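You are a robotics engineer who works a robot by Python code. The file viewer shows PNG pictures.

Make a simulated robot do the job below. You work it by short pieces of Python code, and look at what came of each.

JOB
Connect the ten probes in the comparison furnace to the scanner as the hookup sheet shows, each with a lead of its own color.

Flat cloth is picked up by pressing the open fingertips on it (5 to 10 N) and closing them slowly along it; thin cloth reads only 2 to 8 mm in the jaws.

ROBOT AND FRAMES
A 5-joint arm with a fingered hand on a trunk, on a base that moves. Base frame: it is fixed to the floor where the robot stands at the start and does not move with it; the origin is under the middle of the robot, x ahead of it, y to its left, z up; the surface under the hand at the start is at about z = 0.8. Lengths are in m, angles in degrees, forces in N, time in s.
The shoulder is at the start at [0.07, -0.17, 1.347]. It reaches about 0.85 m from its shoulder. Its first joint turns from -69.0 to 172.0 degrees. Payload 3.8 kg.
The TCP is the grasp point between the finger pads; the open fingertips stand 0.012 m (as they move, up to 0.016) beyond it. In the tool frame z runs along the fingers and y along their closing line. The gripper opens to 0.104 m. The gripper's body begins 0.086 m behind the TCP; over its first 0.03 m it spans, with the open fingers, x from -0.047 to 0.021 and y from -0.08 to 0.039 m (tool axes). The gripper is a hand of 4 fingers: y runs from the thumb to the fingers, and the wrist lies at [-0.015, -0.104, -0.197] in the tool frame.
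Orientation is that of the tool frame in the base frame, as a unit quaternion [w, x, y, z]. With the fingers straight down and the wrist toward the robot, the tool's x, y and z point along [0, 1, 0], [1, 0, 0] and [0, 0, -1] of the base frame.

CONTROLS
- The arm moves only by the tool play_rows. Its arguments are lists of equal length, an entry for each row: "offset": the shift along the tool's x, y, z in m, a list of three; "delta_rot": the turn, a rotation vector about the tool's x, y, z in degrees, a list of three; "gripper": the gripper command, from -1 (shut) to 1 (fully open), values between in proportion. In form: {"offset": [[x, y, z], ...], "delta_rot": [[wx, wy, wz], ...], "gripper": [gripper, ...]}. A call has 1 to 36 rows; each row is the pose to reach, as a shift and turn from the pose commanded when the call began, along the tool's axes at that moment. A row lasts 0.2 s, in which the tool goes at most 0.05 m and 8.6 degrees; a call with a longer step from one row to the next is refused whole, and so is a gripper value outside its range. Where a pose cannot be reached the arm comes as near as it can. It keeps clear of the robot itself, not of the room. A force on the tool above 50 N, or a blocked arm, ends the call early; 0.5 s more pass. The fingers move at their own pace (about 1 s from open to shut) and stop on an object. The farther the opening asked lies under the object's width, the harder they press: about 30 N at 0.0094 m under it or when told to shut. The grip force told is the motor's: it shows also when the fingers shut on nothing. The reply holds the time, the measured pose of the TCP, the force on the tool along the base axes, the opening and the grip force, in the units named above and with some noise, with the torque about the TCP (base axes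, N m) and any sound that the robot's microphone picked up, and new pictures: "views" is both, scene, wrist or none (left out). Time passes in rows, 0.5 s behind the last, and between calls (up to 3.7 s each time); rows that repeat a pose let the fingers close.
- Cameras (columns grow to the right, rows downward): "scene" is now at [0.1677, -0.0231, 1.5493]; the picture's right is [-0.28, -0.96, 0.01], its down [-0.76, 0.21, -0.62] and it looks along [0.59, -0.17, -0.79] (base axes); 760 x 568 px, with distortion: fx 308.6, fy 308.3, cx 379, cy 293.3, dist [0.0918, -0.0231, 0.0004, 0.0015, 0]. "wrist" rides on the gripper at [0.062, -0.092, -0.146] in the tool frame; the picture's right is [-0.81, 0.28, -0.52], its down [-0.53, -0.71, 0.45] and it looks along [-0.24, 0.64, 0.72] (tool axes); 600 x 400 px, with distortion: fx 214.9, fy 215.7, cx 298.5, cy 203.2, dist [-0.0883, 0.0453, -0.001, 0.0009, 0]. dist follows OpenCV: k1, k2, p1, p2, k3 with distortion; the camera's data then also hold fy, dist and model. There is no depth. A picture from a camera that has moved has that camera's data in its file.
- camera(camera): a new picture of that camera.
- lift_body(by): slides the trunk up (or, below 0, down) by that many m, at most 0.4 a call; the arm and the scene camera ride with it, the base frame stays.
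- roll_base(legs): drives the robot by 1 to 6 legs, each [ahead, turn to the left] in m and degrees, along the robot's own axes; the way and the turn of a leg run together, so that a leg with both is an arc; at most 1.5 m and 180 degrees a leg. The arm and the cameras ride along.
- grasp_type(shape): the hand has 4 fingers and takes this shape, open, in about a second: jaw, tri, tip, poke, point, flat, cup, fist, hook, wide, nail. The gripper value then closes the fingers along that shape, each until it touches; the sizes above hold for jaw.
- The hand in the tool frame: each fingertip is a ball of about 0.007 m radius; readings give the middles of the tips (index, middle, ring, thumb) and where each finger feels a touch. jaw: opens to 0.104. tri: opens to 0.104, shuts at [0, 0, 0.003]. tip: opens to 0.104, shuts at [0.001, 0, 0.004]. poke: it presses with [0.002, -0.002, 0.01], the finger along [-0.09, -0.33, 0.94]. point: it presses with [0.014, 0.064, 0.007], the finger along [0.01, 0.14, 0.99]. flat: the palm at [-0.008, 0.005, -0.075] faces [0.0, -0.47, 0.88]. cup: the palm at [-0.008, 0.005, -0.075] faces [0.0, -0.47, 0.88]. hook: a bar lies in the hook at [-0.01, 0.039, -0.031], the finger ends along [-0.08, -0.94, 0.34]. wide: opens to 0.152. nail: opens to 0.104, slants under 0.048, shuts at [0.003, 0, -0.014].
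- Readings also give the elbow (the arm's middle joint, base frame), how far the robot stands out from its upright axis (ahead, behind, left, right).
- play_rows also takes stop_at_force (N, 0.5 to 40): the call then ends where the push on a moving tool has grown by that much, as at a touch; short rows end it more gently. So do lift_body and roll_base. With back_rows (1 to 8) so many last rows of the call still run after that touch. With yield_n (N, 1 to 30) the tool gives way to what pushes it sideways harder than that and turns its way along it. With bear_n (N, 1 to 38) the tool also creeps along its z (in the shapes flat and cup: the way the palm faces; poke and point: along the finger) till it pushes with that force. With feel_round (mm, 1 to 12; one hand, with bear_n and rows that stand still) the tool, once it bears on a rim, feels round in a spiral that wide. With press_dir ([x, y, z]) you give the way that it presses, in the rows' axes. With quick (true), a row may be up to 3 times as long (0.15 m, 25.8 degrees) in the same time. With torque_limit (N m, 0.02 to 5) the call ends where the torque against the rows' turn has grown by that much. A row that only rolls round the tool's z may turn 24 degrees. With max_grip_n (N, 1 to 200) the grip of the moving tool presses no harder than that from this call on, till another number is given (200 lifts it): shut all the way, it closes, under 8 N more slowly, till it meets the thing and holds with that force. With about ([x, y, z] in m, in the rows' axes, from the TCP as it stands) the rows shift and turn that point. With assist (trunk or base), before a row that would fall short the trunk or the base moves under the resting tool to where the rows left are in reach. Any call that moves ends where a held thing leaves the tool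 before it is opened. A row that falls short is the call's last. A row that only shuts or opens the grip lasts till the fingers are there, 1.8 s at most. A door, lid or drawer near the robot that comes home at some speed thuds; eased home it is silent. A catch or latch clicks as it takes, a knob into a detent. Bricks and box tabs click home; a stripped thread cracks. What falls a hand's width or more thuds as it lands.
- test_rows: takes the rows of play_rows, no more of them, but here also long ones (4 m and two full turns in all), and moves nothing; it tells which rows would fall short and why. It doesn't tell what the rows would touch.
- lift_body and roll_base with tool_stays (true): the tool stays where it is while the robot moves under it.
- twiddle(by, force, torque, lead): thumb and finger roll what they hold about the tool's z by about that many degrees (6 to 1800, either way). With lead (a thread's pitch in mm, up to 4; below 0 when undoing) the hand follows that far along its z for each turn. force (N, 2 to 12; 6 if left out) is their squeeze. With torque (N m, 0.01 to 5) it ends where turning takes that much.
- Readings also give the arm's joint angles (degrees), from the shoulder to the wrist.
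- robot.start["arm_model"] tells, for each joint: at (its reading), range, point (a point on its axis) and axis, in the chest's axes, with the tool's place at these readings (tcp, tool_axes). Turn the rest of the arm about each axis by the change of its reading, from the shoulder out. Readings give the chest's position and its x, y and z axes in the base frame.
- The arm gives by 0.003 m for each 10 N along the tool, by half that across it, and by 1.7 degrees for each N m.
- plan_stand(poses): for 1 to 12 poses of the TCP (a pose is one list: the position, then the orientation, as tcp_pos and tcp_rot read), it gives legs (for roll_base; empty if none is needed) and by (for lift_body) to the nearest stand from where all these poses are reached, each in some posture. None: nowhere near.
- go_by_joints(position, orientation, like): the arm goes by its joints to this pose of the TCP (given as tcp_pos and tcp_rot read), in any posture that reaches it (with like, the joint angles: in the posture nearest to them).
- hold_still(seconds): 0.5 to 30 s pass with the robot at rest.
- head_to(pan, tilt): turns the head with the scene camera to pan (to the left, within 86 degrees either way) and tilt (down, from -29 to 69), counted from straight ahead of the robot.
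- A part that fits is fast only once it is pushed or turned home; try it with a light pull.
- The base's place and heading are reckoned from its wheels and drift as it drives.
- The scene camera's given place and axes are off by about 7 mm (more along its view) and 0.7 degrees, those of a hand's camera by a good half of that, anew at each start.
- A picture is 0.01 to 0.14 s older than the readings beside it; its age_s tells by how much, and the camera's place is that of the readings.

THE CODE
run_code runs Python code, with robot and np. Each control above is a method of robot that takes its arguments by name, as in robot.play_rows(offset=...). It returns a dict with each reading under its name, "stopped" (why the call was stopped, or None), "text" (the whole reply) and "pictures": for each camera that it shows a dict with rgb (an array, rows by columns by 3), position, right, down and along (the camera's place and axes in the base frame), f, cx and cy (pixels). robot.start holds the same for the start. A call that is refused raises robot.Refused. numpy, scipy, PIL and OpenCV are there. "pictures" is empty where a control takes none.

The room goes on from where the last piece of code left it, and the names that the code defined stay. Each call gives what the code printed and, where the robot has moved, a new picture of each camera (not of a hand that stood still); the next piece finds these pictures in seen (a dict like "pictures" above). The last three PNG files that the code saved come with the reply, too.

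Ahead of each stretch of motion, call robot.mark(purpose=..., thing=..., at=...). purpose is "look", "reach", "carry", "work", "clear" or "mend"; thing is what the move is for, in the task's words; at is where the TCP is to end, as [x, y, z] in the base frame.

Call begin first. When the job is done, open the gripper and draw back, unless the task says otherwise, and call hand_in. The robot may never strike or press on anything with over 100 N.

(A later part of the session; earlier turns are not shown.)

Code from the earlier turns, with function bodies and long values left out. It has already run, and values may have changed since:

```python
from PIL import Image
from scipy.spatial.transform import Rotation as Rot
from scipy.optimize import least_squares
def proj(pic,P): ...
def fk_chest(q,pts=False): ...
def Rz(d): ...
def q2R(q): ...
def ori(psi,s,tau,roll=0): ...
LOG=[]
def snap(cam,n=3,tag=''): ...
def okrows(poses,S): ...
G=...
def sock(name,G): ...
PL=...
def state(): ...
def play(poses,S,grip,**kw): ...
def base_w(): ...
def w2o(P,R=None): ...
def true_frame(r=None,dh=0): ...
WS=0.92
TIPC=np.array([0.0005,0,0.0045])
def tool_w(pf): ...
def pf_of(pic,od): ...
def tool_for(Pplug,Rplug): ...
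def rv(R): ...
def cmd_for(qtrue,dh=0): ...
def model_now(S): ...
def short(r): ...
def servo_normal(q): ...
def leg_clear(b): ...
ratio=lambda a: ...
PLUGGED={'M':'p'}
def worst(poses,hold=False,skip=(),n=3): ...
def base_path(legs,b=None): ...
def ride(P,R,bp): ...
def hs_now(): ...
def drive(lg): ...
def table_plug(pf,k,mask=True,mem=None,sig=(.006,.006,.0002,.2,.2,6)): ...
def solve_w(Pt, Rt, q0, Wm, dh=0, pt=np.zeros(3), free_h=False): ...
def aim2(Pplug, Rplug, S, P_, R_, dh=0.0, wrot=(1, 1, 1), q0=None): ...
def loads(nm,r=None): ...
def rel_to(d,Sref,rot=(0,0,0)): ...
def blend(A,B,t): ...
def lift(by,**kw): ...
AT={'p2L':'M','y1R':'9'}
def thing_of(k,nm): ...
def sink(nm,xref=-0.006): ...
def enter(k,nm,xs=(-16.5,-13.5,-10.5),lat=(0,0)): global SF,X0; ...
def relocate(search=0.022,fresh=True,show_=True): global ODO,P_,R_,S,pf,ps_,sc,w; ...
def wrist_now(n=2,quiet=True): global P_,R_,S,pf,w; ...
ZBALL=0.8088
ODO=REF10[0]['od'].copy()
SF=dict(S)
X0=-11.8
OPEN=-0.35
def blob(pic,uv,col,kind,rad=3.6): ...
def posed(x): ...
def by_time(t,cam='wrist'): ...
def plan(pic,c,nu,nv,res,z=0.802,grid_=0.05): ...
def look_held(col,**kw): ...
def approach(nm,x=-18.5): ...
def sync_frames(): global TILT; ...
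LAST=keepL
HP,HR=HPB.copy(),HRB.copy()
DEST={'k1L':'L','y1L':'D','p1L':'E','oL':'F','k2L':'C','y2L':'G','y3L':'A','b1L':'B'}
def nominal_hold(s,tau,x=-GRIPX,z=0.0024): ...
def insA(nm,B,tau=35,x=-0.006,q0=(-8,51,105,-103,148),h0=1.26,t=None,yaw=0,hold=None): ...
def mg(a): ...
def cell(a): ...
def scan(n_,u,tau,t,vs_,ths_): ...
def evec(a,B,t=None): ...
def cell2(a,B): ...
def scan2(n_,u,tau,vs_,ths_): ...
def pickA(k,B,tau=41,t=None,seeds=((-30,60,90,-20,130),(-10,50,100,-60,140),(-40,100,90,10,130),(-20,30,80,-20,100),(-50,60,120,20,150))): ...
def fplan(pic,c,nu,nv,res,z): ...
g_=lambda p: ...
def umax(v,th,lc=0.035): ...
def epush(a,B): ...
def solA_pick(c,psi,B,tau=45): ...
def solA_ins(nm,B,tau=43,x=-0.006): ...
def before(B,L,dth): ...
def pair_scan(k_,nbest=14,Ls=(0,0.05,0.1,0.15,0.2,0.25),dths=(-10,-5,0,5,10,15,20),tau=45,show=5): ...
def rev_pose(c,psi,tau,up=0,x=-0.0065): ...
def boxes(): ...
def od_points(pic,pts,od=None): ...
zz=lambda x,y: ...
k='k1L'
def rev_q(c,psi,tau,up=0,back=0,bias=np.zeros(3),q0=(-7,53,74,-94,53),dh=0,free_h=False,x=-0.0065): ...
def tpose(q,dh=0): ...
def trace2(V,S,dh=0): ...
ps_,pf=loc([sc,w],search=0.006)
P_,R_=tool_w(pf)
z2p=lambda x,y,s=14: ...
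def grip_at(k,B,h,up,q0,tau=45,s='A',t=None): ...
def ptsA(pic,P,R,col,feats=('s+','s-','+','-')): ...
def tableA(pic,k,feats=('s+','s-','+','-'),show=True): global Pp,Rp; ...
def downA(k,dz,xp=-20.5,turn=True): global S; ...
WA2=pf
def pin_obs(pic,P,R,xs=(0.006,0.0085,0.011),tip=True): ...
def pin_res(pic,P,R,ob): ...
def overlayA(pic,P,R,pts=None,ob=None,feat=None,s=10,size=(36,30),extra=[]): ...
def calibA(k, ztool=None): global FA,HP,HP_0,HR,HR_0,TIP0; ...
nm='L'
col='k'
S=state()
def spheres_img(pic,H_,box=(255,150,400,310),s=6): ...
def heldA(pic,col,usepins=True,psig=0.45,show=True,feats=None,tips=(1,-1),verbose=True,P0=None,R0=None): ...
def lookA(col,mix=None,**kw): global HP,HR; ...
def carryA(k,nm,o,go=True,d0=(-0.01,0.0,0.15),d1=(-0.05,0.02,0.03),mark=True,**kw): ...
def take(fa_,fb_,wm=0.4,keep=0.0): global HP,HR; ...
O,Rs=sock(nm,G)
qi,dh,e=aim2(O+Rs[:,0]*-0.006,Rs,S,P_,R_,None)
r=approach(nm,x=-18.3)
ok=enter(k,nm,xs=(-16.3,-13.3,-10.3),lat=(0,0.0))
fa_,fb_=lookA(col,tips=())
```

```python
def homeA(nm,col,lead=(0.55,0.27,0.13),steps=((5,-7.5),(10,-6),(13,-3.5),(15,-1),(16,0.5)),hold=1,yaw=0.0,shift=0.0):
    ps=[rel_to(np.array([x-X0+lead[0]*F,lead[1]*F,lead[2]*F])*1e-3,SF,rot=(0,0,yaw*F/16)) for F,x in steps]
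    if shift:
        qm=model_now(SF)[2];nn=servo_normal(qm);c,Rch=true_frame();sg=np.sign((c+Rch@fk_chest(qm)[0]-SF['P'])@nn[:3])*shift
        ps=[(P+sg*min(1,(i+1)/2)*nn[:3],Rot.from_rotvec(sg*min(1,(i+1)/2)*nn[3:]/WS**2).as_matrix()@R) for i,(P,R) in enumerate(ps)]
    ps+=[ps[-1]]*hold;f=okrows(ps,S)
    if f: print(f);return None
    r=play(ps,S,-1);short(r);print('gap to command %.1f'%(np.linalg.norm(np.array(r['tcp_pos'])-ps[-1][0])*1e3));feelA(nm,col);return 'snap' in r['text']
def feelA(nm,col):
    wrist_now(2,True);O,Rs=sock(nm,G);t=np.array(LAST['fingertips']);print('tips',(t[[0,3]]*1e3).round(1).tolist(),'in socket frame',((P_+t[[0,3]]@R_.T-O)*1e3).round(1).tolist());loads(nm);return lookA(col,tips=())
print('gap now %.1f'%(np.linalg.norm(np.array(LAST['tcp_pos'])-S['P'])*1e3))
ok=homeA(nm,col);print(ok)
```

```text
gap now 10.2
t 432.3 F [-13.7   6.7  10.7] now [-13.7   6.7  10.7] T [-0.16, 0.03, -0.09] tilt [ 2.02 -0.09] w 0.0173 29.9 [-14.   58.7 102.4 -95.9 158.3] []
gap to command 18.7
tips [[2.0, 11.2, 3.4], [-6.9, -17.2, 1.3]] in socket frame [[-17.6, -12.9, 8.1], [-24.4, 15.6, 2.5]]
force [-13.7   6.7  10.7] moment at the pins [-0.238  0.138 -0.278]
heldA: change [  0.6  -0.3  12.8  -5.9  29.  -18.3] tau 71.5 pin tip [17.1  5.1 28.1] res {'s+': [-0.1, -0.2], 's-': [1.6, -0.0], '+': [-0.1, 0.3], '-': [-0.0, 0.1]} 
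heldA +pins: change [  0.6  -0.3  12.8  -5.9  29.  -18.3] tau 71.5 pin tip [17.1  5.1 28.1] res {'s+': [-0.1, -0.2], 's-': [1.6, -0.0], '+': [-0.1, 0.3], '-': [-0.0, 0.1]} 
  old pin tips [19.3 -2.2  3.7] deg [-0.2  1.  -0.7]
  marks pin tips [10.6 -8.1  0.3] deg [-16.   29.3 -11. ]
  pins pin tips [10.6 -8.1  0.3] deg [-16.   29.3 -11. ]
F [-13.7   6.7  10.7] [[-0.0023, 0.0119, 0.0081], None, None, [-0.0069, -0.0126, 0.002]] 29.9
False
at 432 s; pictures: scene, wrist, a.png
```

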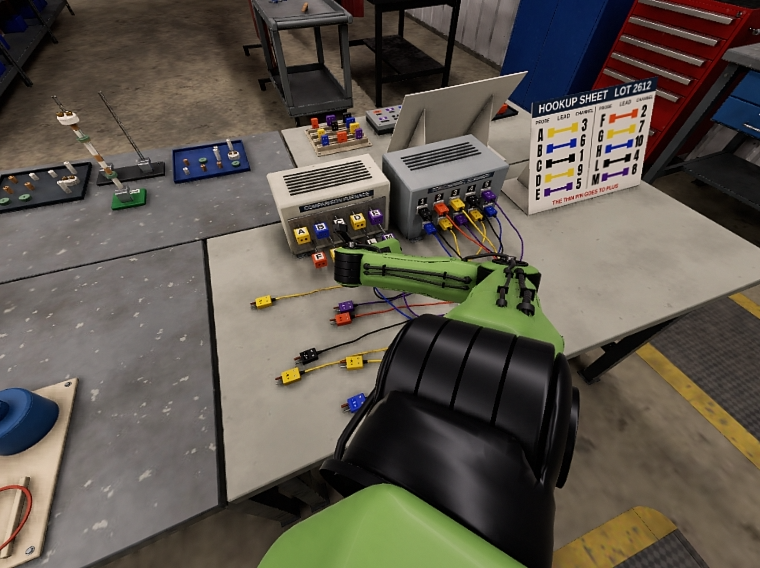

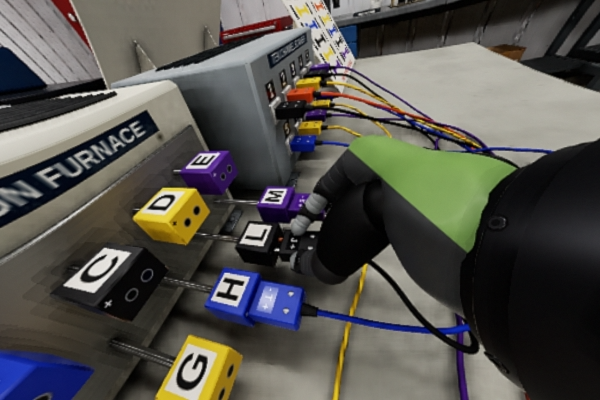

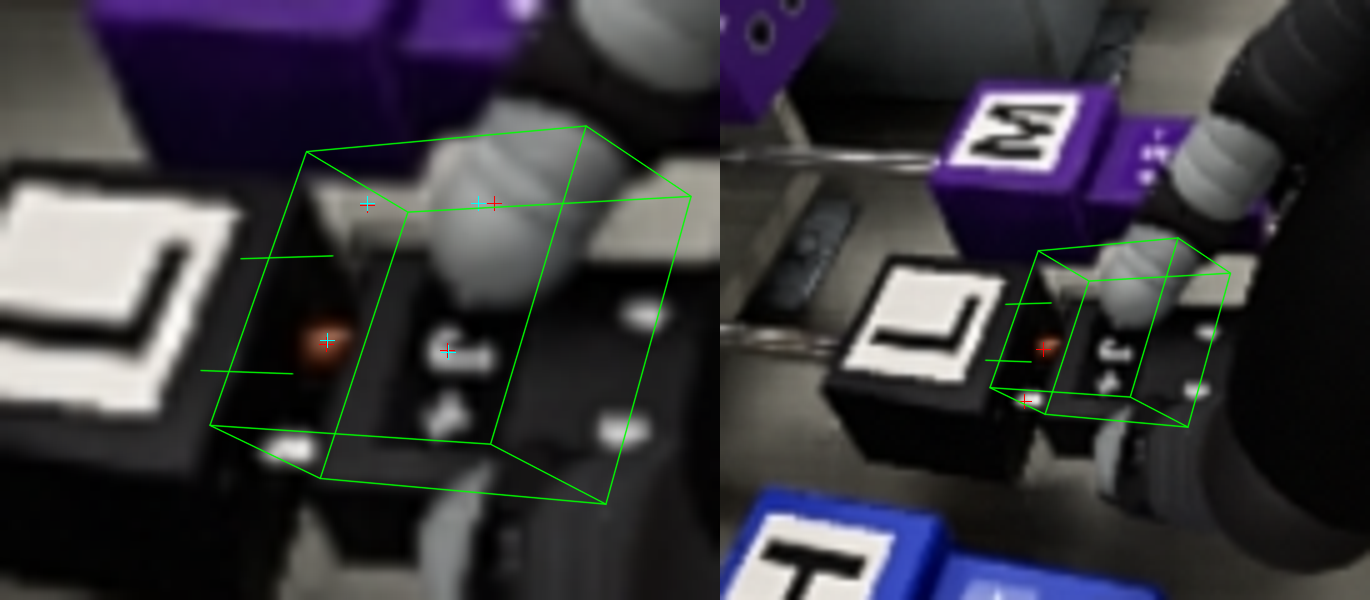

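```python
for r_ in LOG:
    if 41<r_['clock']<55 and 'fingertips' in r_:
        R_t=q2R(r_['tcp_rot']);t=np.array(r_['fingertips'])[[0,3]];Q=Rz(10.)
        print(r_['clock'],'F',(Q@np.array(r_.get('mean force',r_['wrist_force']))).round(1),'tcp',(Q@np.array(r_['tcp_pos'])).round(4),'tips',(t*1e3).round(1).tolist(),'grip',r_['finger_force'],'rot',np.degrees(rv(Q@R_t@ori(0,'A',35).T)).round(1),[np.round(np.array(x)*1e3,1).tolist() for x in (r_.get('touch') or []) if x],'snap' in r_['text'])
O,Rs=sock(nm,G)
def seat_fit(pic,nm,col,man=None,xs=(-0.011,-0.008,-0.005,-0.002,0.0),feat=None):
    O,Rs=sock(nm,G);feat=FA if feat is None else feat;best=None
    for x0 in xs:
        pts=man or {a_:blob(pic,proj(pic,O+Rs@(L+[x0,0,0])),col,a_) for a_,L in feat.items()};pts={a_:np.array(b_) for a_,b_ in pts.items() if b_ is not None}
        pose=lambda y:(lambda R:(O+Rs@(y[:3]*1e-3+[0.008,0,0])-R[:,0]*0.008,R))(Rs@Rot.from_rotvec(np.radians(y[3:])).as_matrix())
        s_=least_squares(lambda y:np.r_[np.concatenate([(proj(pic,pose(y)[0]+pose(y)[1]@feat[a_])-b_)/0.25 for a_,b_ in pts.items()]),y[1:3]/0.4,y[3:]/3],[x0*1e3,0,0,0,0,0],loss='soft_l1');s_.cost+=6*(len(feat)-len(pts))
        if best is None or s_.cost<best[0].cost: best=(s_,pts)
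    s_,pts=best;P,R=pose(s_.x);print('seat: face at %.1f'%s_.x[0],'side',s_.x[1:3].round(1),'deg',s_.x[3:].round(1),'cost %.1f'%s_.cost,list(pts));Image.fromarray(overlayA(pic,P,R,pts,None,feat)).save('a.png');return P,R
Ps,Rs_=seat_fit(pf,nm,col,feat={a_:FA[a_] for a_ in ('s+','s-','+')})
```

```text
41.3 F [ 0.3  0.2 -0.5] tcp [0.7964 0.0301 0.8482] tips [[0.1, 15.9, 4.7], [1.3, -17.0, 1.8]] grip 30.3 rot [-0.6 -0.1 -2.5] [[0.0, 12.7, 4.2], [0.7, -12.6, 2.4]] False
42.5 F [-0.5 -0.5  0.5] tcp [0.8157 0.0304 0.8512] tips [[0.1, 15.9, 4.7], [1.3, -17.0, 1.8]] grip 29.9 rot [-1.4  1.8 -0.9] [[0.0, 12.9, 3.5], [0.7, -12.4, 1.4]] False
44.4 F [2.8 1.5 4.2] tcp [0.8239 0.0286 0.8494] tips [[0.1, 15.9, 4.7], [1.3, -17.0, 1.8]] grip 29.8 rot [-1.5  2.2 -0.3] [[0.6, 12.6, 4.0], [1.2, -11.6, 1.7]] False
46.4 F [-5.2  6.  16.8] tcp [0.8272 0.0276 0.8494] tips [[0.3, 15.3, 4.3], [0.0, -17.4, 3.1]] grip 29.6 rot [-1.5  3.6 -1.7] [[0.7, 11.4, 3.3], [-0.4, -13.0, 1.8]] False
47.1 F [ 2.6 -0.9  4.4] tcp [0.8251 0.0274 0.8506] tips [[0.3, 15.3, 4.3], [0.0, -17.4, 3.1]] grip 29.6 rot [-1.3  2.3 -0.7] [[0.9, 13.3, 4.5], [-0.3, -13.4, 2.5]] False
48.2 F [-4.3 -1.7 -0.3] tcp [0.8276 0.029  0.8519] tips [[0.3, 16.0, 4.1], [-1.2, -17.2, 2.4]] grip 29.9 rot [-1.4  2.8 -0.7] [[-0.1, 13.1, 3.8], [-0.7, -11.9, 2.4]] False
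49.5 F [-13.6  -1.    0.2] tcp [0.8303 0.0291 0.8522] tips [[0.3, 16.5, 4.2], [-3.7, -15.8, 1.3]] grip 29.7 rot [-1.2  3.3 -1.2] [[0.2, 12.7, 3.4], [-3.5, -12.0, 2.5]] False
51.2 F [-15.   -0.2  -0. ] tcp [0.8361 0.0309 0.8536] tips [[0.3, 16.5, 4.2], [-3.7, -15.8, 1.3]] grip 30.4 rot [ 0.7  3.8 -5. ] [[-0.7, 12.5, 3.8], [-2.2, -11.7, 2.3]] True
52.1 F [ 6.4 -0.3 -2.9] tcp [0.8325 0.0302 0.8523] tips [[0.2, 16.5, 4.0], [0.7, -17.2, 3.0]] grip 30.1 rot [ 0.1  2.8 -4.1] [[0.3, 12.9, 4.0], [0.3, -12.3, 1.8]] False
54.5 F [ 0.6 -0.7 -0.9] tcp [0.8184 0.0336 0.8871] tips [[1.4, 23.6, 3.5], [0.1, -25.3, 3.2]] grip 0.1 rot [-1.9  2.7 -5.6] [] False
seat: face at -4.0 side [ 0.  -0.1] deg [0.9 0.2 2.7] cost 0.7 ['s+', 's-', '+']
at 432 s; pictures: a.png
```

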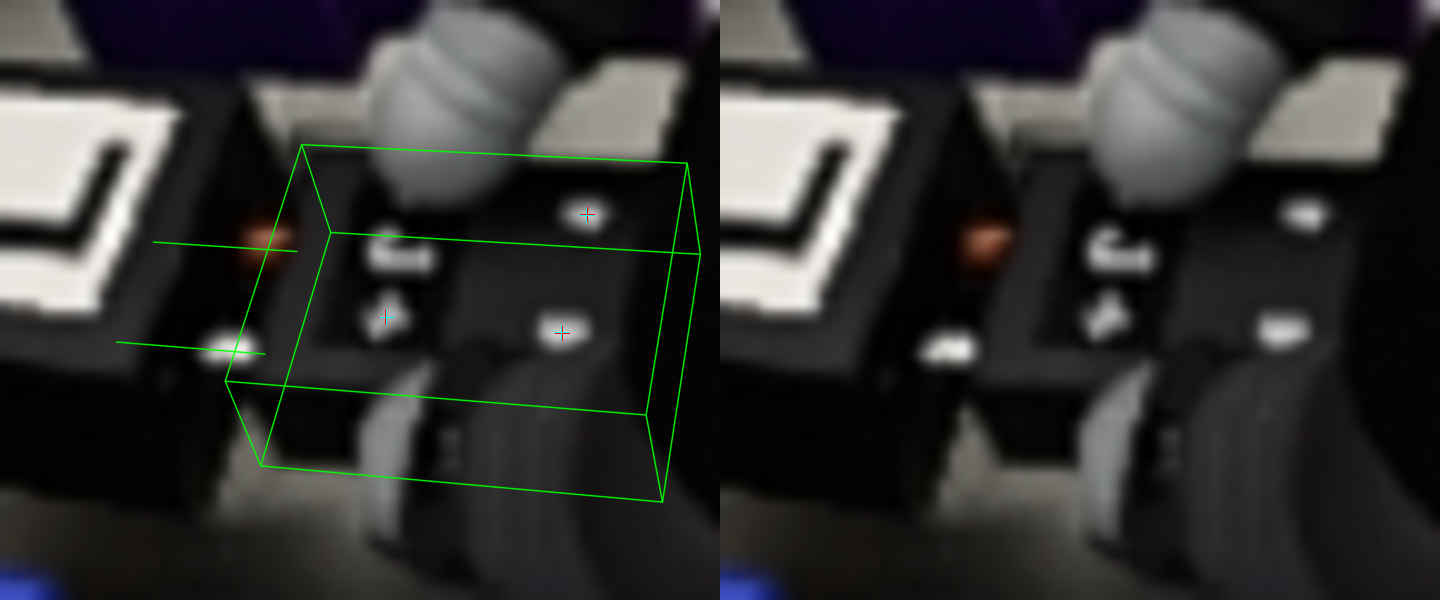

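```python
s_=by_time(430.9);Pq,Rq=tool_w(posed(s_));t=np.array(s_['read']['fingertips'])[[0,3]];T0=(Pq+t@Rq.T-O)*1e3;print('tips at entry',T0.round(1))
cF=(Pq+Rq@TIPC-O)*1e3;print('tip centre at entry',cF.round(1))
dfin=(np.array([-25.5,0.5,0.0])-cF)*1e-3;print(dfin)
S=state();now=(S['P'],S['R']);relaxed=rel_to(np.array([dfin[0]+0.002,dfin[1],0.004]),SF);fin=rel_to(dfin,SF)
ps=[blend(now,relaxed,0.7),relaxed,relaxed,fin];f=okrows(ps,S);print(f)
if not f:
    robot.mark(purpose='mend',thing='black lead plug in probe L, grip anew',at=fin[0].tolist())
    r=play(ps,S,[-1,-0.8,OPEN,OPEN]);short(r);print(r.get('touch'));wrist_now(3,False)
    Ps,Rs_=seat_fit(pf,nm,col);t=np.array(LAST['fingertips'])[[0,3]];print('tips',((P_+t@R_.T-O)*1e3).round(1).tolist(),'centre',((P_+R_@TIPC-O)*1e3).round(1),'hand',np.degrees(rv(R_@ori(0,'A',45).T)).round(1))
```

```text
tips at entry [[-33.7 -17.4   2.2]
 [-33.1  17.7   3.3]]
tip centre at entry [-33.6  -0.9   0.9]
[ 0.0081  0.0014 -0.0009]
None
t 434.2 F [0.6 1.1 1.1] now [0.6 1.1 1.1] T [-0.01, 0.0, -0.01] tilt [2.23 0.01] w 0.0339 0.1 [-16.8  59.4 104.4 -95.5 160.8] []
[[-0.0014, 0.0349, -0.0038], None, None, None]
loc ['C,D,E,G,*'] rms 0.11 pe [[-0.5, 0.1, -0.1, 0.1, 0.0, 0.0]] base [ 0.13   0.359 40.251]
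seat: face at -4.7 side [-0.1  0. ] deg [-0.4 -0.2  1.4] cost 1.9 ['s+', 's-', '+', '-']
tips [[-26.0, -25.4, -0.0], [-26.0, 23.4, -0.3]] centre [-24.6  -1.3  -0.2] hand [-1.4  1.3 -1.3]
at 434 s; pictures: scene, wrist, a.png
```

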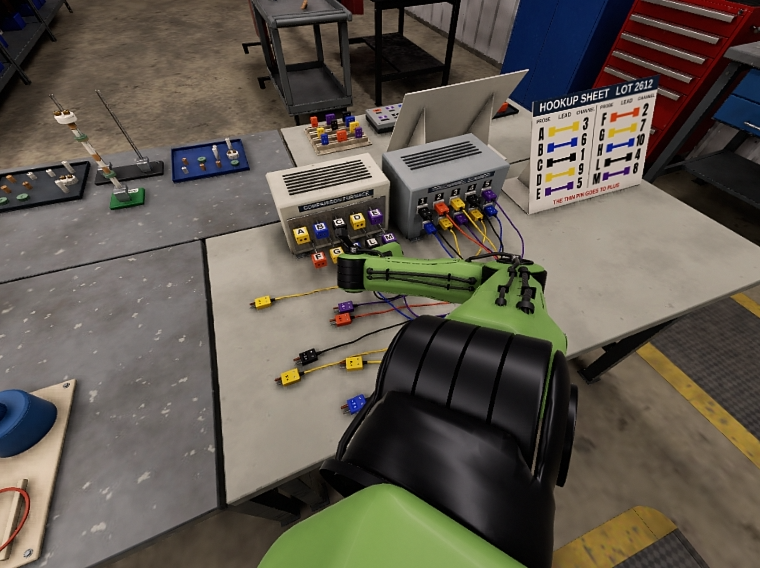

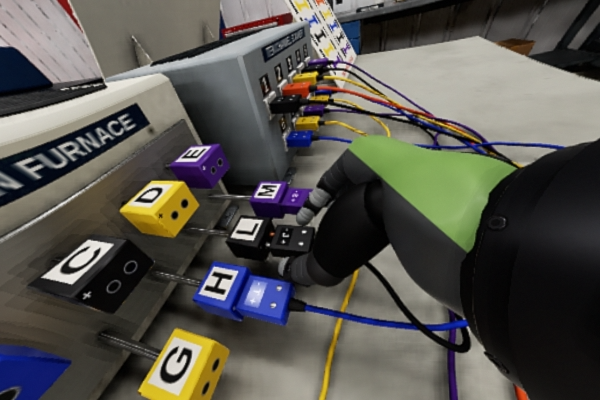

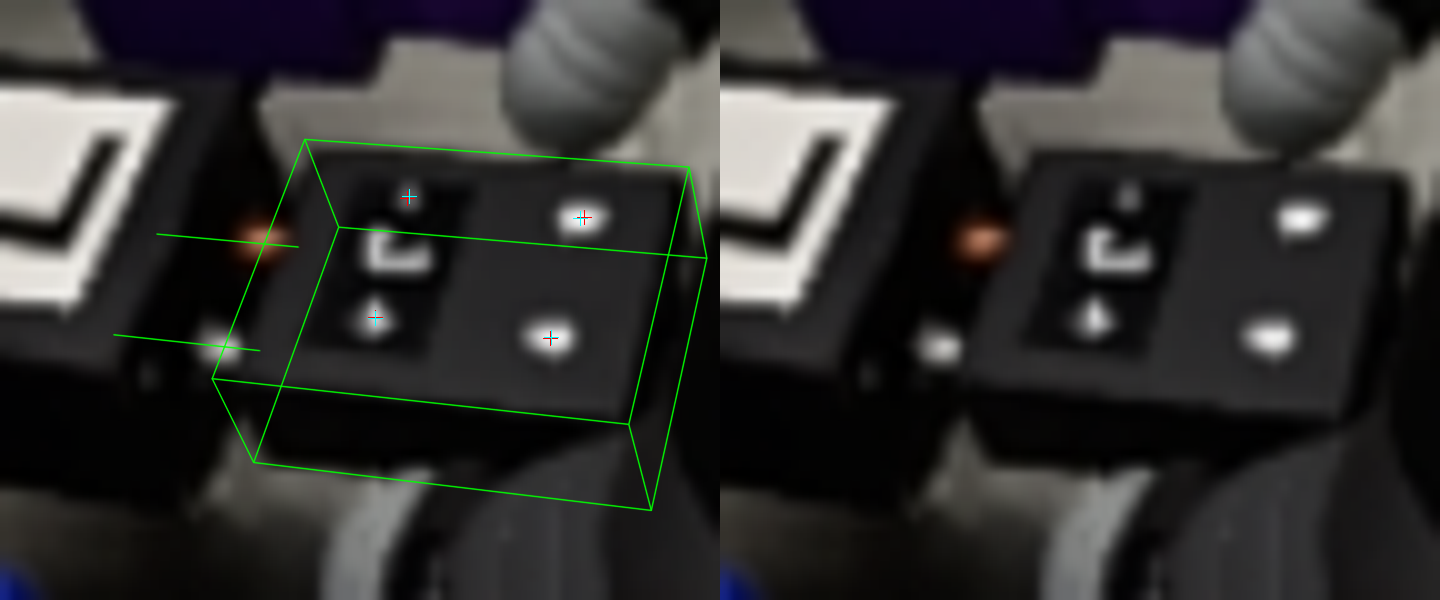

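```python
S=state();p1_=rel_to(np.array([-0.0005,0.001,0.0]),S);ps=[p1_,p1_];f=okrows(ps,S);print(f)
if not f:
    r=play(ps,S,[-0.42,-1]);short(r);print(r.get('touch'));wrist_now(3,True)
    Ps,Rs_=seat_fit(pf,nm,col);t=np.array(LAST['fingertips'])[[0,3]];print('tips',((P_+t@R_.T-O)*1e3).round(1).tolist(),(t*1e3).round(1).tolist())
    Pm,Rm,qm=model_now(S);ax=Rm[:,2]
    for a_ in (4,7):
        q,_,e,res=solve_w(Pm+Rm@TIPC+[0.013,0.004,0.001],Rot.from_rotvec(ax*np.radians(a_)).as_matrix()@Rm,qm,np.eye(3),0,TIPC);print(a_,q.round(),e.round(1),'e %.0f'%(cmd_for(q)[1]*1e3))
```

```text
None
t 435.3 F [-0.5  1.  -1. ] now [-0.5  1.  -1. ] T [0.06, 0.0, 0.02] tilt [2.24 0.01] w 0.0237 30.5 [-16.8  59.2 104.7 -95.6 160.8] []
[[0.0006, 0.013, 0.0014], None, None, [-0.0003, -0.0131, 0.0024]]
seat: face at -4.0 side [-0.1  0. ] deg [ 1.2 -0.8  0.5] cost 0.8 ['s+', 's-', '+', '-']
tips [[-26.9, -15.5, 0.3], [-27.2, 17.2, 0.6]] [[0.3, 15.5, 2.9], [0.3, -17.2, 1.5]]
4 [-11.  57. 102. -96. 159.] [-0.5 -0.3 -0.2] e 12
7 [-10.  56. 101. -97. 161.] [-1.3 -0.8 -0.5] e 12
at 435 s; pictures: scene, wrist, a.png
```

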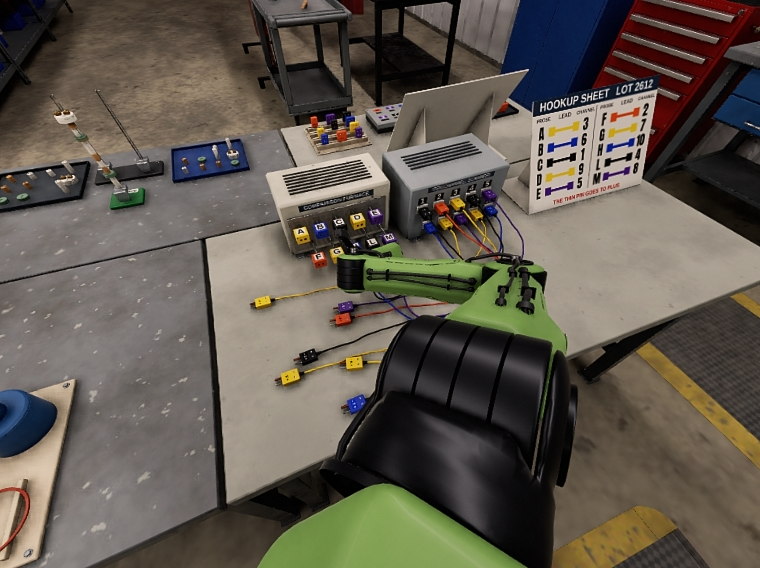

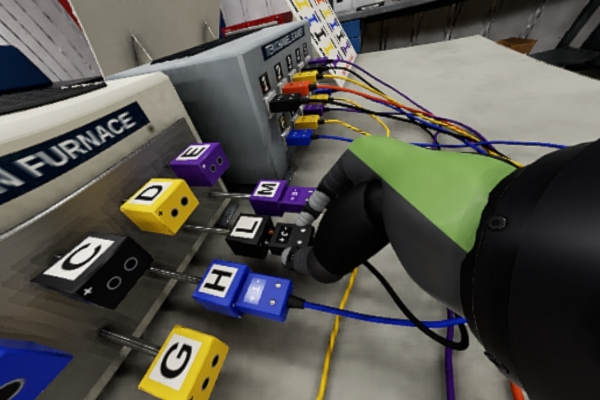

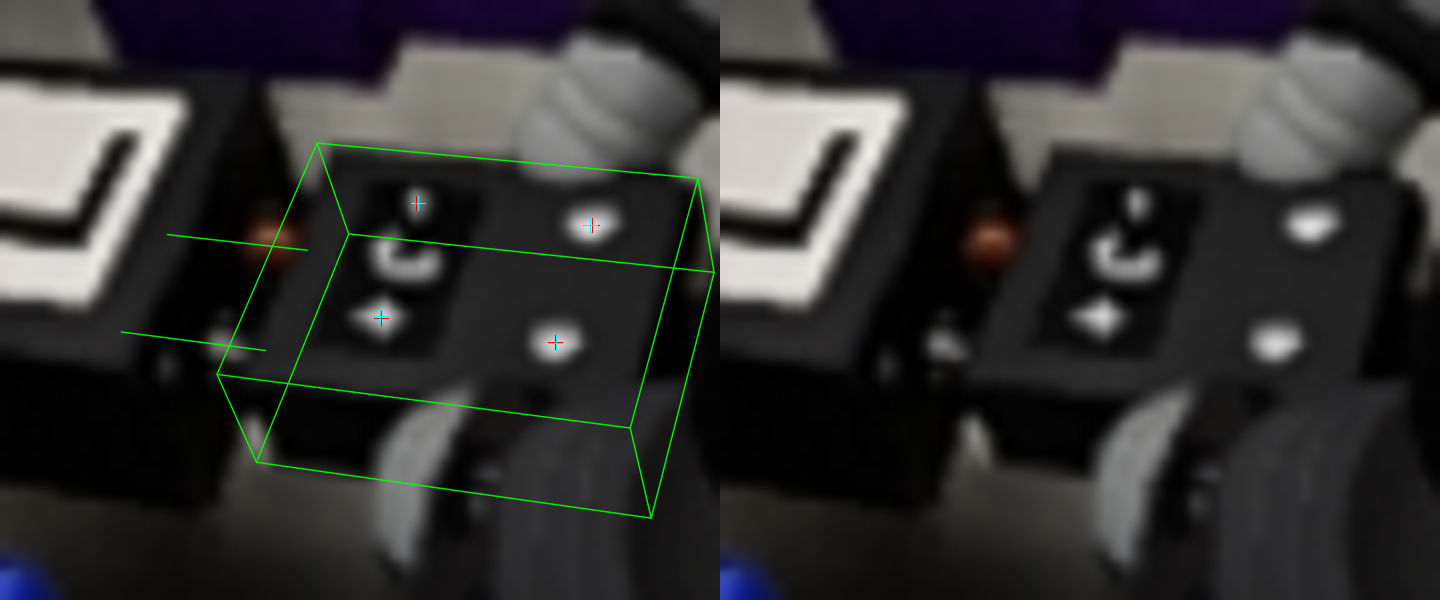

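```python
def homeA(nm,col,lead=(0.55,0.25,0.06),steps=((5,-7.5),(10,-6),(13,-3.5),(15,-1),(16,0.5)),hold=1,roll=7.0,shift=0.0):
    ax=model_now(SF)[1][:,2]
    ps=[rel_to(np.array([x-X0+lead[0]*F,lead[1]*F,lead[2]*F])*1e-3,SF,rot=ax*roll*F/16) for F,x in steps]
    if shift:
        qm=model_now(SF)[2];nn=servo_normal(qm);c,Rch=true_frame();sg=np.sign((c+Rch@fk_chest(qm)[0]-SF['P'])@nn[:3])*shift
        ps=[(P+sg*min(1,(i+1)/2)*nn[:3],Rot.from_rotvec(sg*min(1,(i+1)/2)*nn[3:]/WS**2).as_matrix()@R) for i,(P,R) in enumerate(ps)]
    ps+=[ps[-1]]*hold;f=okrows(ps,S)
    if f: print(f);return None
    r=play(ps,S,-1);short(r);print('gap to command %.1f'%(np.linalg.norm(np.array(r['tcp_pos'])-ps[-1][0])*1e3));feelA(nm,col);return 'snap' in r['text']
def feelA(nm,col):
    wrist_now(2,True);O,Rs=sock(nm,G);t=np.array(LAST['fingertips']);print('tips',(t[[0,3]]*1e3).round(1).tolist(),'in socket frame',((P_+t[[0,3]]@R_.T-O)*1e3).round(1).tolist(),'hand',np.degrees(rv(R_@ori(0,'A',45).T)).round(1),LAST.get('touch'));loads(nm);seat_fit(pf,nm,col)
SF=dict(S);X0=-4.2
robot.mark(purpose='work',thing=thing_of(k,nm),at=w2o(tool_for(*sock(nm,G))[0]).tolist())
ok=homeA(nm,col,steps=((6,-4.2),(11,-3.8),(14,-2),(16,0.3)));print(ok)
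```

```text
t 436.6 F [-11.    1.1   2.4] now [-11.    1.1   2.4] T [0.03, 0.02, 0.02] tilt [ 2.14 -0.08] w 0.0231 30.1 [-10.6  55.9 100.8 -98.2 160.9] ['heard: snap']
gap to command 17.8
tips [[-1.1, 16.5, 3.4], [-2.6, -16.2, 0.5]] in socket frame [[-21.0, -15.4, -1.6], [-19.9, 17.4, 0.4]] hand [ 1.8  0.6 -7.3] [[0.0005, 0.0127, 0.0029], None, None, [-0.0019, -0.0119, 0.002]]
force [-11.    1.1   2.4] moment at the pins [0.025 0.062 0.005]
seat: face at 1.0 side [ 0.1 -0.1] deg [-0.3  0.2 -0.5] cost 1.3 ['s+', 's-', '+', '-']
True
at 437 s; pictures: scene, wrist, a.png
```

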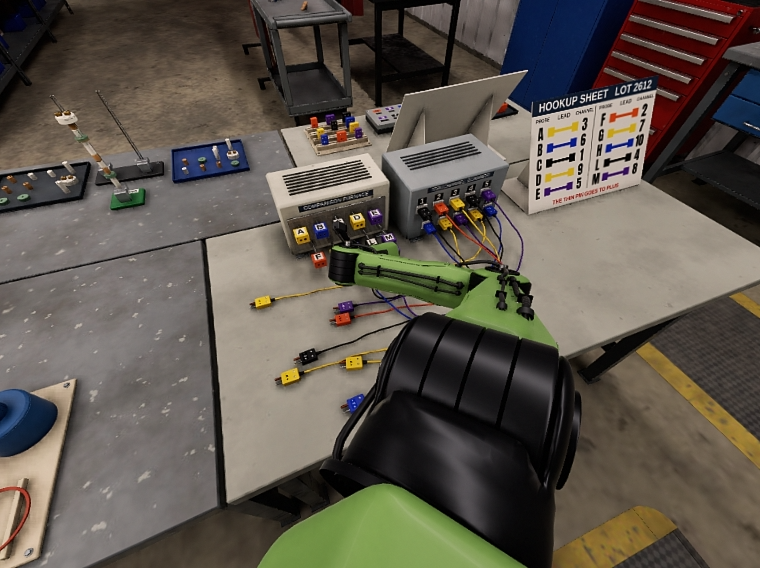

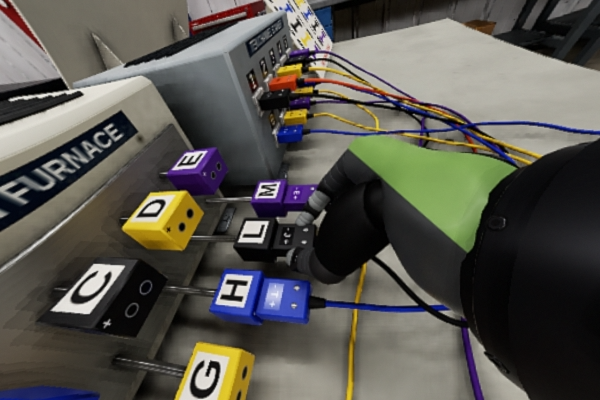

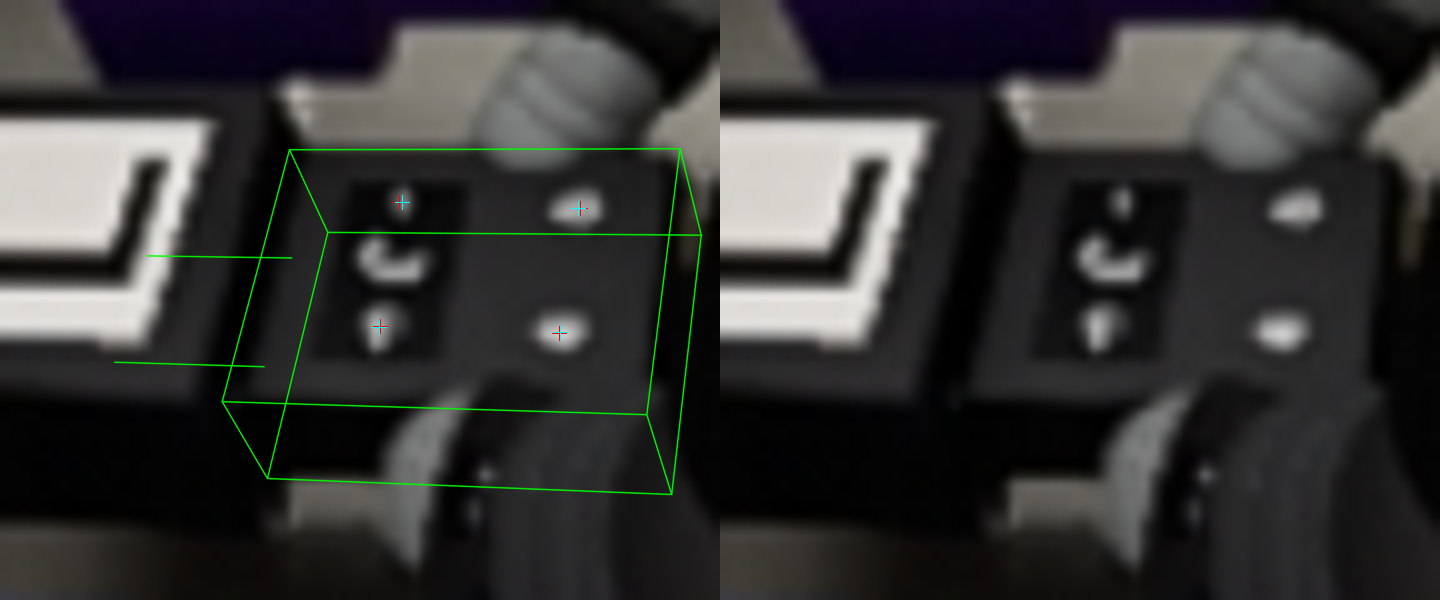

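```python
def let_goA(nm,col,k,dx,side=(0.001,0.0),op=-0.42,back=(-0.004,0,0.022)):
    S=state();now=(S['P'],S['R']);d=np.array([dx,side[0],side[1]]);rest=rel_to(d,SF);end=rel_to(d+back,SF)
    ps=[blend(now,rest,0.6),rest,rest,blend(rest,end,0.4),end];f=okrows(ps,S)
    if f: print(f);return None
    robot.mark(purpose='clear',thing='plug in '+nm,at=ps[-1][0].tolist())
    r=play(ps,S,[-1,-1,op,op,op]);short(r);print(r.get('touch'));PLUGGED[nm]=col;AT[k]=nm;return r
r=let_goA(nm,col,k,0.0052);wrist_now(2,False);print(P_)
Ps,Rs_=seat_fit(pf,nm,col)
k='y1L';nm='D';col='y';b=base_w()
for th in (40,43,46,49,52,55):
    B=np.r_[b[:2],th];i_=[a for a in solA_ins(nm,B) if a['q'][3]<-70]
    print(B.round(3),'lc %.3f'%leg_clear(B),['ins e%.0f/%.0f m%.0f h%.3f'%(a['ep']*1e3,epush(a,B),mg(a),a['h']) for a in i_],[['tau%d e%.0f m%.0f h%.3f r%.2f'%(tau,a['ep']*1e3,mg(a),a['h'],ratio(a)) for a in solA_pick(PL[k],PL[k][2],B,tau)] for tau in (42,45)])
```

```text
t 438.4 F [-0.1  0.2  0.3] now [-0.1  0.2  0.3] T [0.0, 0.01, 0.02] tilt [2.24 0.01] w 0.0303 0.0 [-15.7  60.7 107.1 -99.6 160.2] []
None
loc ['C,D,E,G,*'] rms 0.07 pe [[0.1, 0.1, -0.9, 0.0, 0.0, 0.1]] base [ 0.131  0.359 40.211]
[0.8209 0.112  0.8708]
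seat: face at 1.5 side [ 0.2 -0.2] deg [ 0.8 -0.5  0.6] cost 3.4 ['s+', 's-', '+', '-']
[ 0.131  0.359 40.   ] lc 0.038 ['ins e13/18 m17 h1.255'] [[], []]
[ 0.131  0.359 43.   ] lc 0.038 ['ins e14/19 m15 h1.299'] [['tau42 e2 m6 h1.080 r0.15'], ['tau45 e1 m9 h1.073 r0.11']]
[ 0.131  0.359 46.   ] lc 0.042 ['ins e16/20 m9 h1.335'] [['tau42 e2 m14 h1.114 r0.08'], ['tau45 e2 m18 h1.112 r0.05']]
[ 0.131  0.359 49.   ] lc 0.045 ['ins e19/23 m3 h1.365'] [['tau42 e3 m24 h1.153 r0.05'], ['tau45 e4 m28 h1.158 r0.08']]
[ 0.131  0.359 52.   ] lc 0.047 [] [['tau42 e7 m32 h1.202 r0.15'], ['tau45 e9 m35 h1.216 r0.20']]
[ 0.131  0.359 55.   ] lc 0.048 [] [['tau42 e14 m36 h1.268 r0.32'], ['tau45 e17 m39 h1.291 r0.38']]
at 438 s; pictures: scene, wrist, a.png
```

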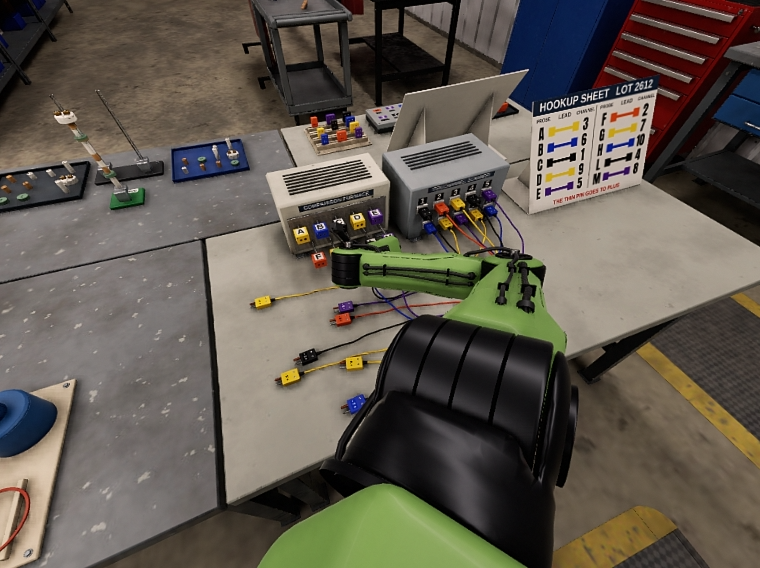

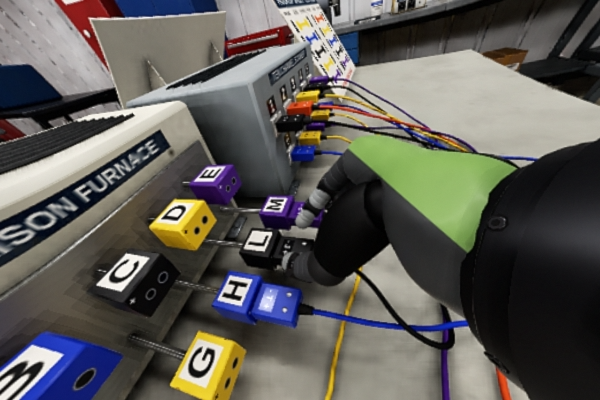

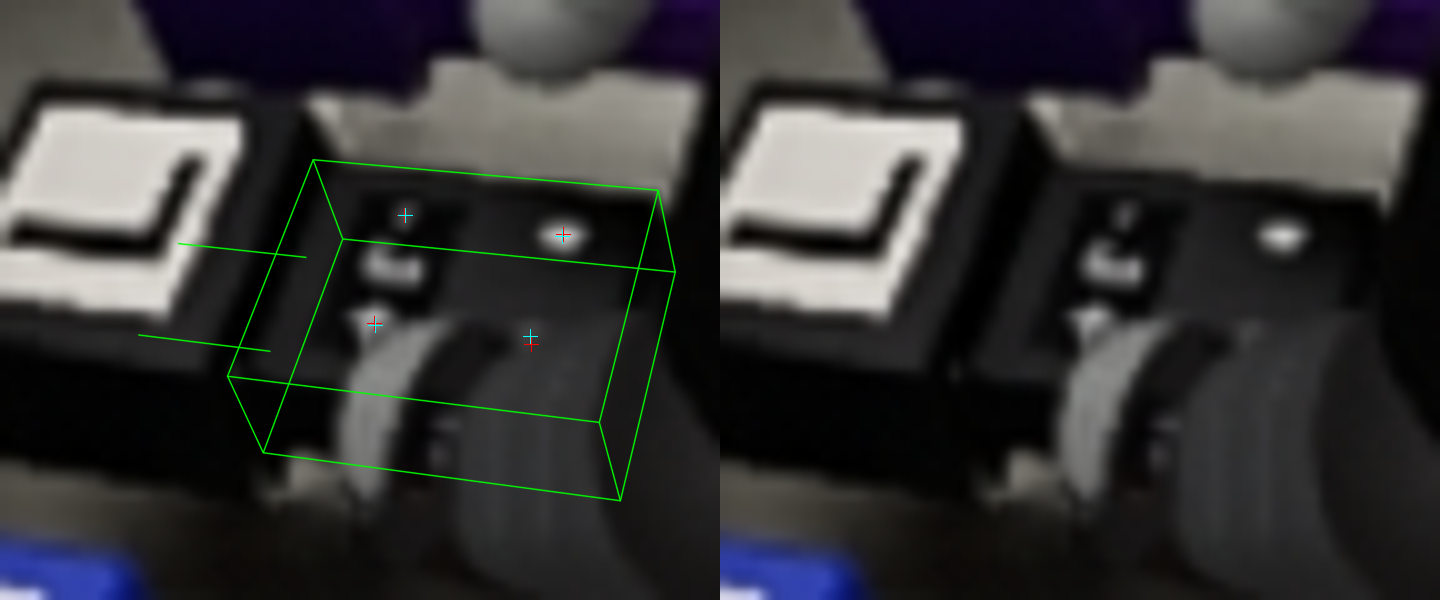

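```python
for k_ in ('p1L','oL'):
    Pq,Rq=table_plug(WA2,k_,mask=False)
for dth in (-5,-2.5,0,2.5):
    B=b+[0,0,dth]
    for k_ in ('p1L',):
        i_=[a for a in solA_ins(DEST[k_],B) if a['q'][3]<-70]
        print(k_,B.round(3),['ins e%.0f/%.0f m%.0f h%.3f'%(a['ep']*1e3,epush(a,B),mg(a),a['h']) for a in i_],[['tau%d e%.0f m%.0f h%.3f r%.2f'%(tau,a['ep']*1e3,mg(a),a['h'],ratio(a)) for a in solA_pick(PL[k_],PL[k_][2],B,tau)] for tau in (42,45)])
print(hs_now())
sc=snap('scene',3);ps_=pf_of(sc,ODO);plan(ps_,(0.66,0.25),720,800,0.0007,z=0.806).save('a.png')
plan(posed(by_time(428.2)),(0.75,0.15),500,600,0.0005,z=0.803).save('b.png')
```

```text
p1L centre [0.7181 0.235 ] psi 83.5 moved [-0.6  0.2] sd [0.1 0.2] 0.3 rms 0.15
oL centre [0.6871 0.2524] psi 84.0 moved [-0.1 -0.2] sd [0.  0.1] 0.2 rms 0.17
p1L [ 0.131  0.359 35.211] ['ins e14/20 m22 h1.249'] [['tau42 e10 m30 h1.279 r0.24'], ['tau45 e11 m31 h1.285 r0.25']]
p1L [ 0.131  0.359 37.711] ['ins e15/20 m20 h1.286'] [['tau42 e15 m31 h1.321 r0.32'], ['tau45 e16 m33 h1.326 r0.32']]
p1L [ 0.131  0.359 40.211] ['ins e17/22 m15 h1.317'] [['tau42 e20 m34 h1.362 r0.40'], ['tau45 e21 m35 h1.365 r0.39']]
p1L [ 0.131  0.359 42.711] ['ins e19/24 m10 h1.343'] [['tau42 e24 m37 h1.402 r0.46'], ['tau45 e24 m38 h1.402 r0.44']]
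1.2256
locate n 12 rms 0.09 pe [[-0.0, -0.0, 0.2, -0.0, -0.0, 0.0]]
at 438 s; pictures: a.png, b.png
```

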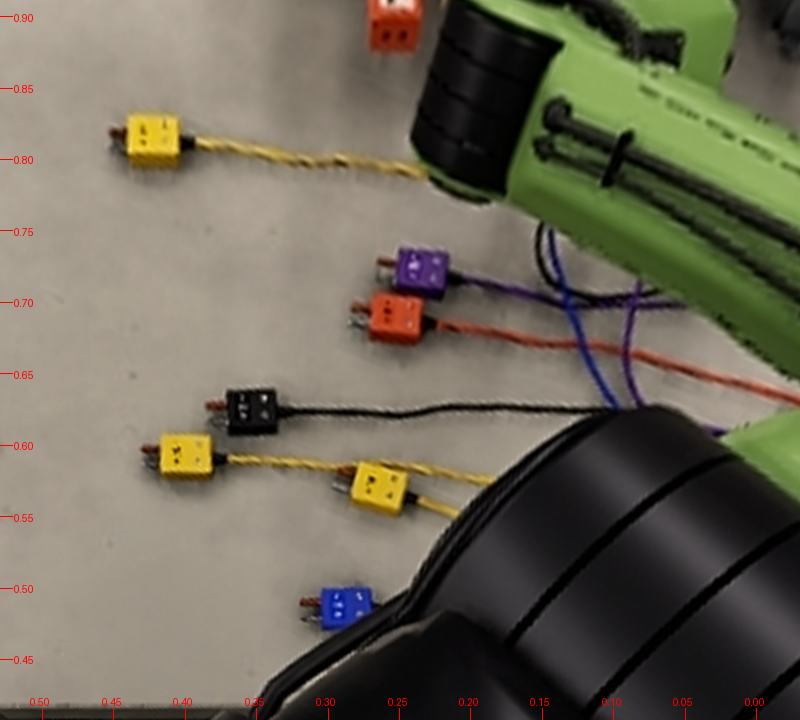

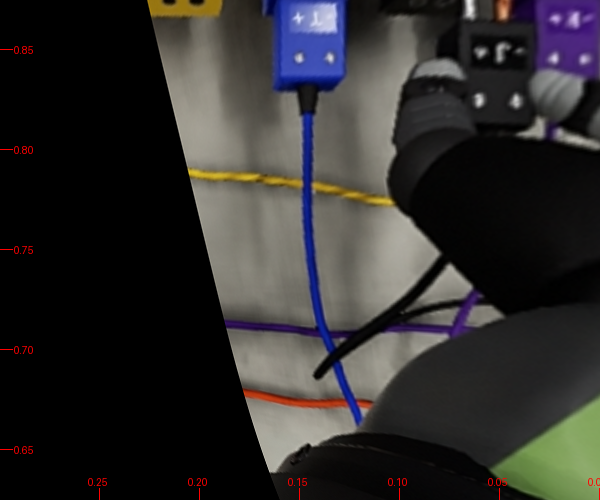

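```python
k='p1L';nm='E';col='p'
Pm,Rm,_=model_now(S);dh=1.305-hs_now();lg=[[0.,36.6-base_w()[2]]]
print(worst([(Pm+[0,0,z],Rm) for z in np.linspace(0,dh,8)]),worst(ride(Pm+[0,0,dh],Rm,base_path(lg))))
robot.mark(purpose='reach',thing='purple lead plug for probe E',at=w2o(np.array([0.717,0.228,0.812])).tolist())
r=lift(dh);short(r)
r=drive(lg);relocate();sync_frames()
def pickA_q(k,up,xp=-21.0,yp=0.0,tau=45,bias=np.zeros(3),q0=(-33,55,100,-12,112),free_h=False,dh=0):
    u,v,psi=PL[k];F=Rz(psi);c=np.array([u,v,ZBALL-0.001+up])+F@np.array([0.0175+xp*1e-3,yp*1e-3,0])+bias
    q,dh,e,res=solve_w(c,ori(psi,'A',tau),np.array(q0,float),np.diag([1,0.4,1.5])@F.T,dh,TIPC,free_h);return q,dh,F.T@e
for tau in (43,45):
  for fh in (True,False): q,dh,e=pickA_q(k,0,-24,free_h=fh,tau=tau);print(tau,q.round(),round(dh,4),e.round(1),'e %.0f'%(cmd_for(q,dh)[1]*1e3))
print(['ins e%.0f/%.0f m%.0f h%.3f'%(a['ep']*1e3,epush(a,base_w()),mg(a),a['h']) for a in solA_ins(nm,base_w())])
```

```text
[('plugH', 11, 3, 0), ('plugL', 11, 0, 0), ('plugM', 14, 0, 0)] [('probeD', 62, 3, 0), ('probeE', 63, 0, 0), ('probeC', 70, 3, 0)]
t 439.8 F [-1.  -0.4 -1. ] now [-1.  -0.4 -1. ] T [-0.02, 0.0, 0.02] tilt [2.25 0.02] w 0.0308 0.1 [ -16.1   60.7  107.1 -100.   160.5] []
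drove [[0.0, -3.611]] None tilt [1.89 0.23] F [ 0.4 -0.6 -0.9]
loc ['A,F,G,******', 'D,E,*'] rms 0.09 pe [[-0.3, 0.3, 0.2, -0.0, 0.0, 0.0], [0.3, -0.3, -0.4, -0.0, -0.0, -0.0]] base [ 0.128  0.36  36.744]
tool [0.8049 0.0738 0.9496] model-seen [-2.4 -2.6 -2.1] hs 1.305 base off wheels [-0.001 -0.002  0.089]
frame offsets [[0.4, -2.4, 0.1], [-1.2, -0.8, 1.6]]
43 [-34.  55.  92.  -4. 111.] 0.0015 [-0. -0. -0.] e 17
43 [-34.  55.  92.  -5. 111.] 0 [0.1 0.2 0. ] e 17
45 [-33.  53.  90.  -1. 111.] 0.0045 [-0.  0.  0.] e 17
45 [-34.  55.  91.  -2. 112.] 0 [0.4 0.6 0.1] e 17
['ins e10/16 m22 h1.282']
at 441 s; pictures: scene, wrist, b.png
```

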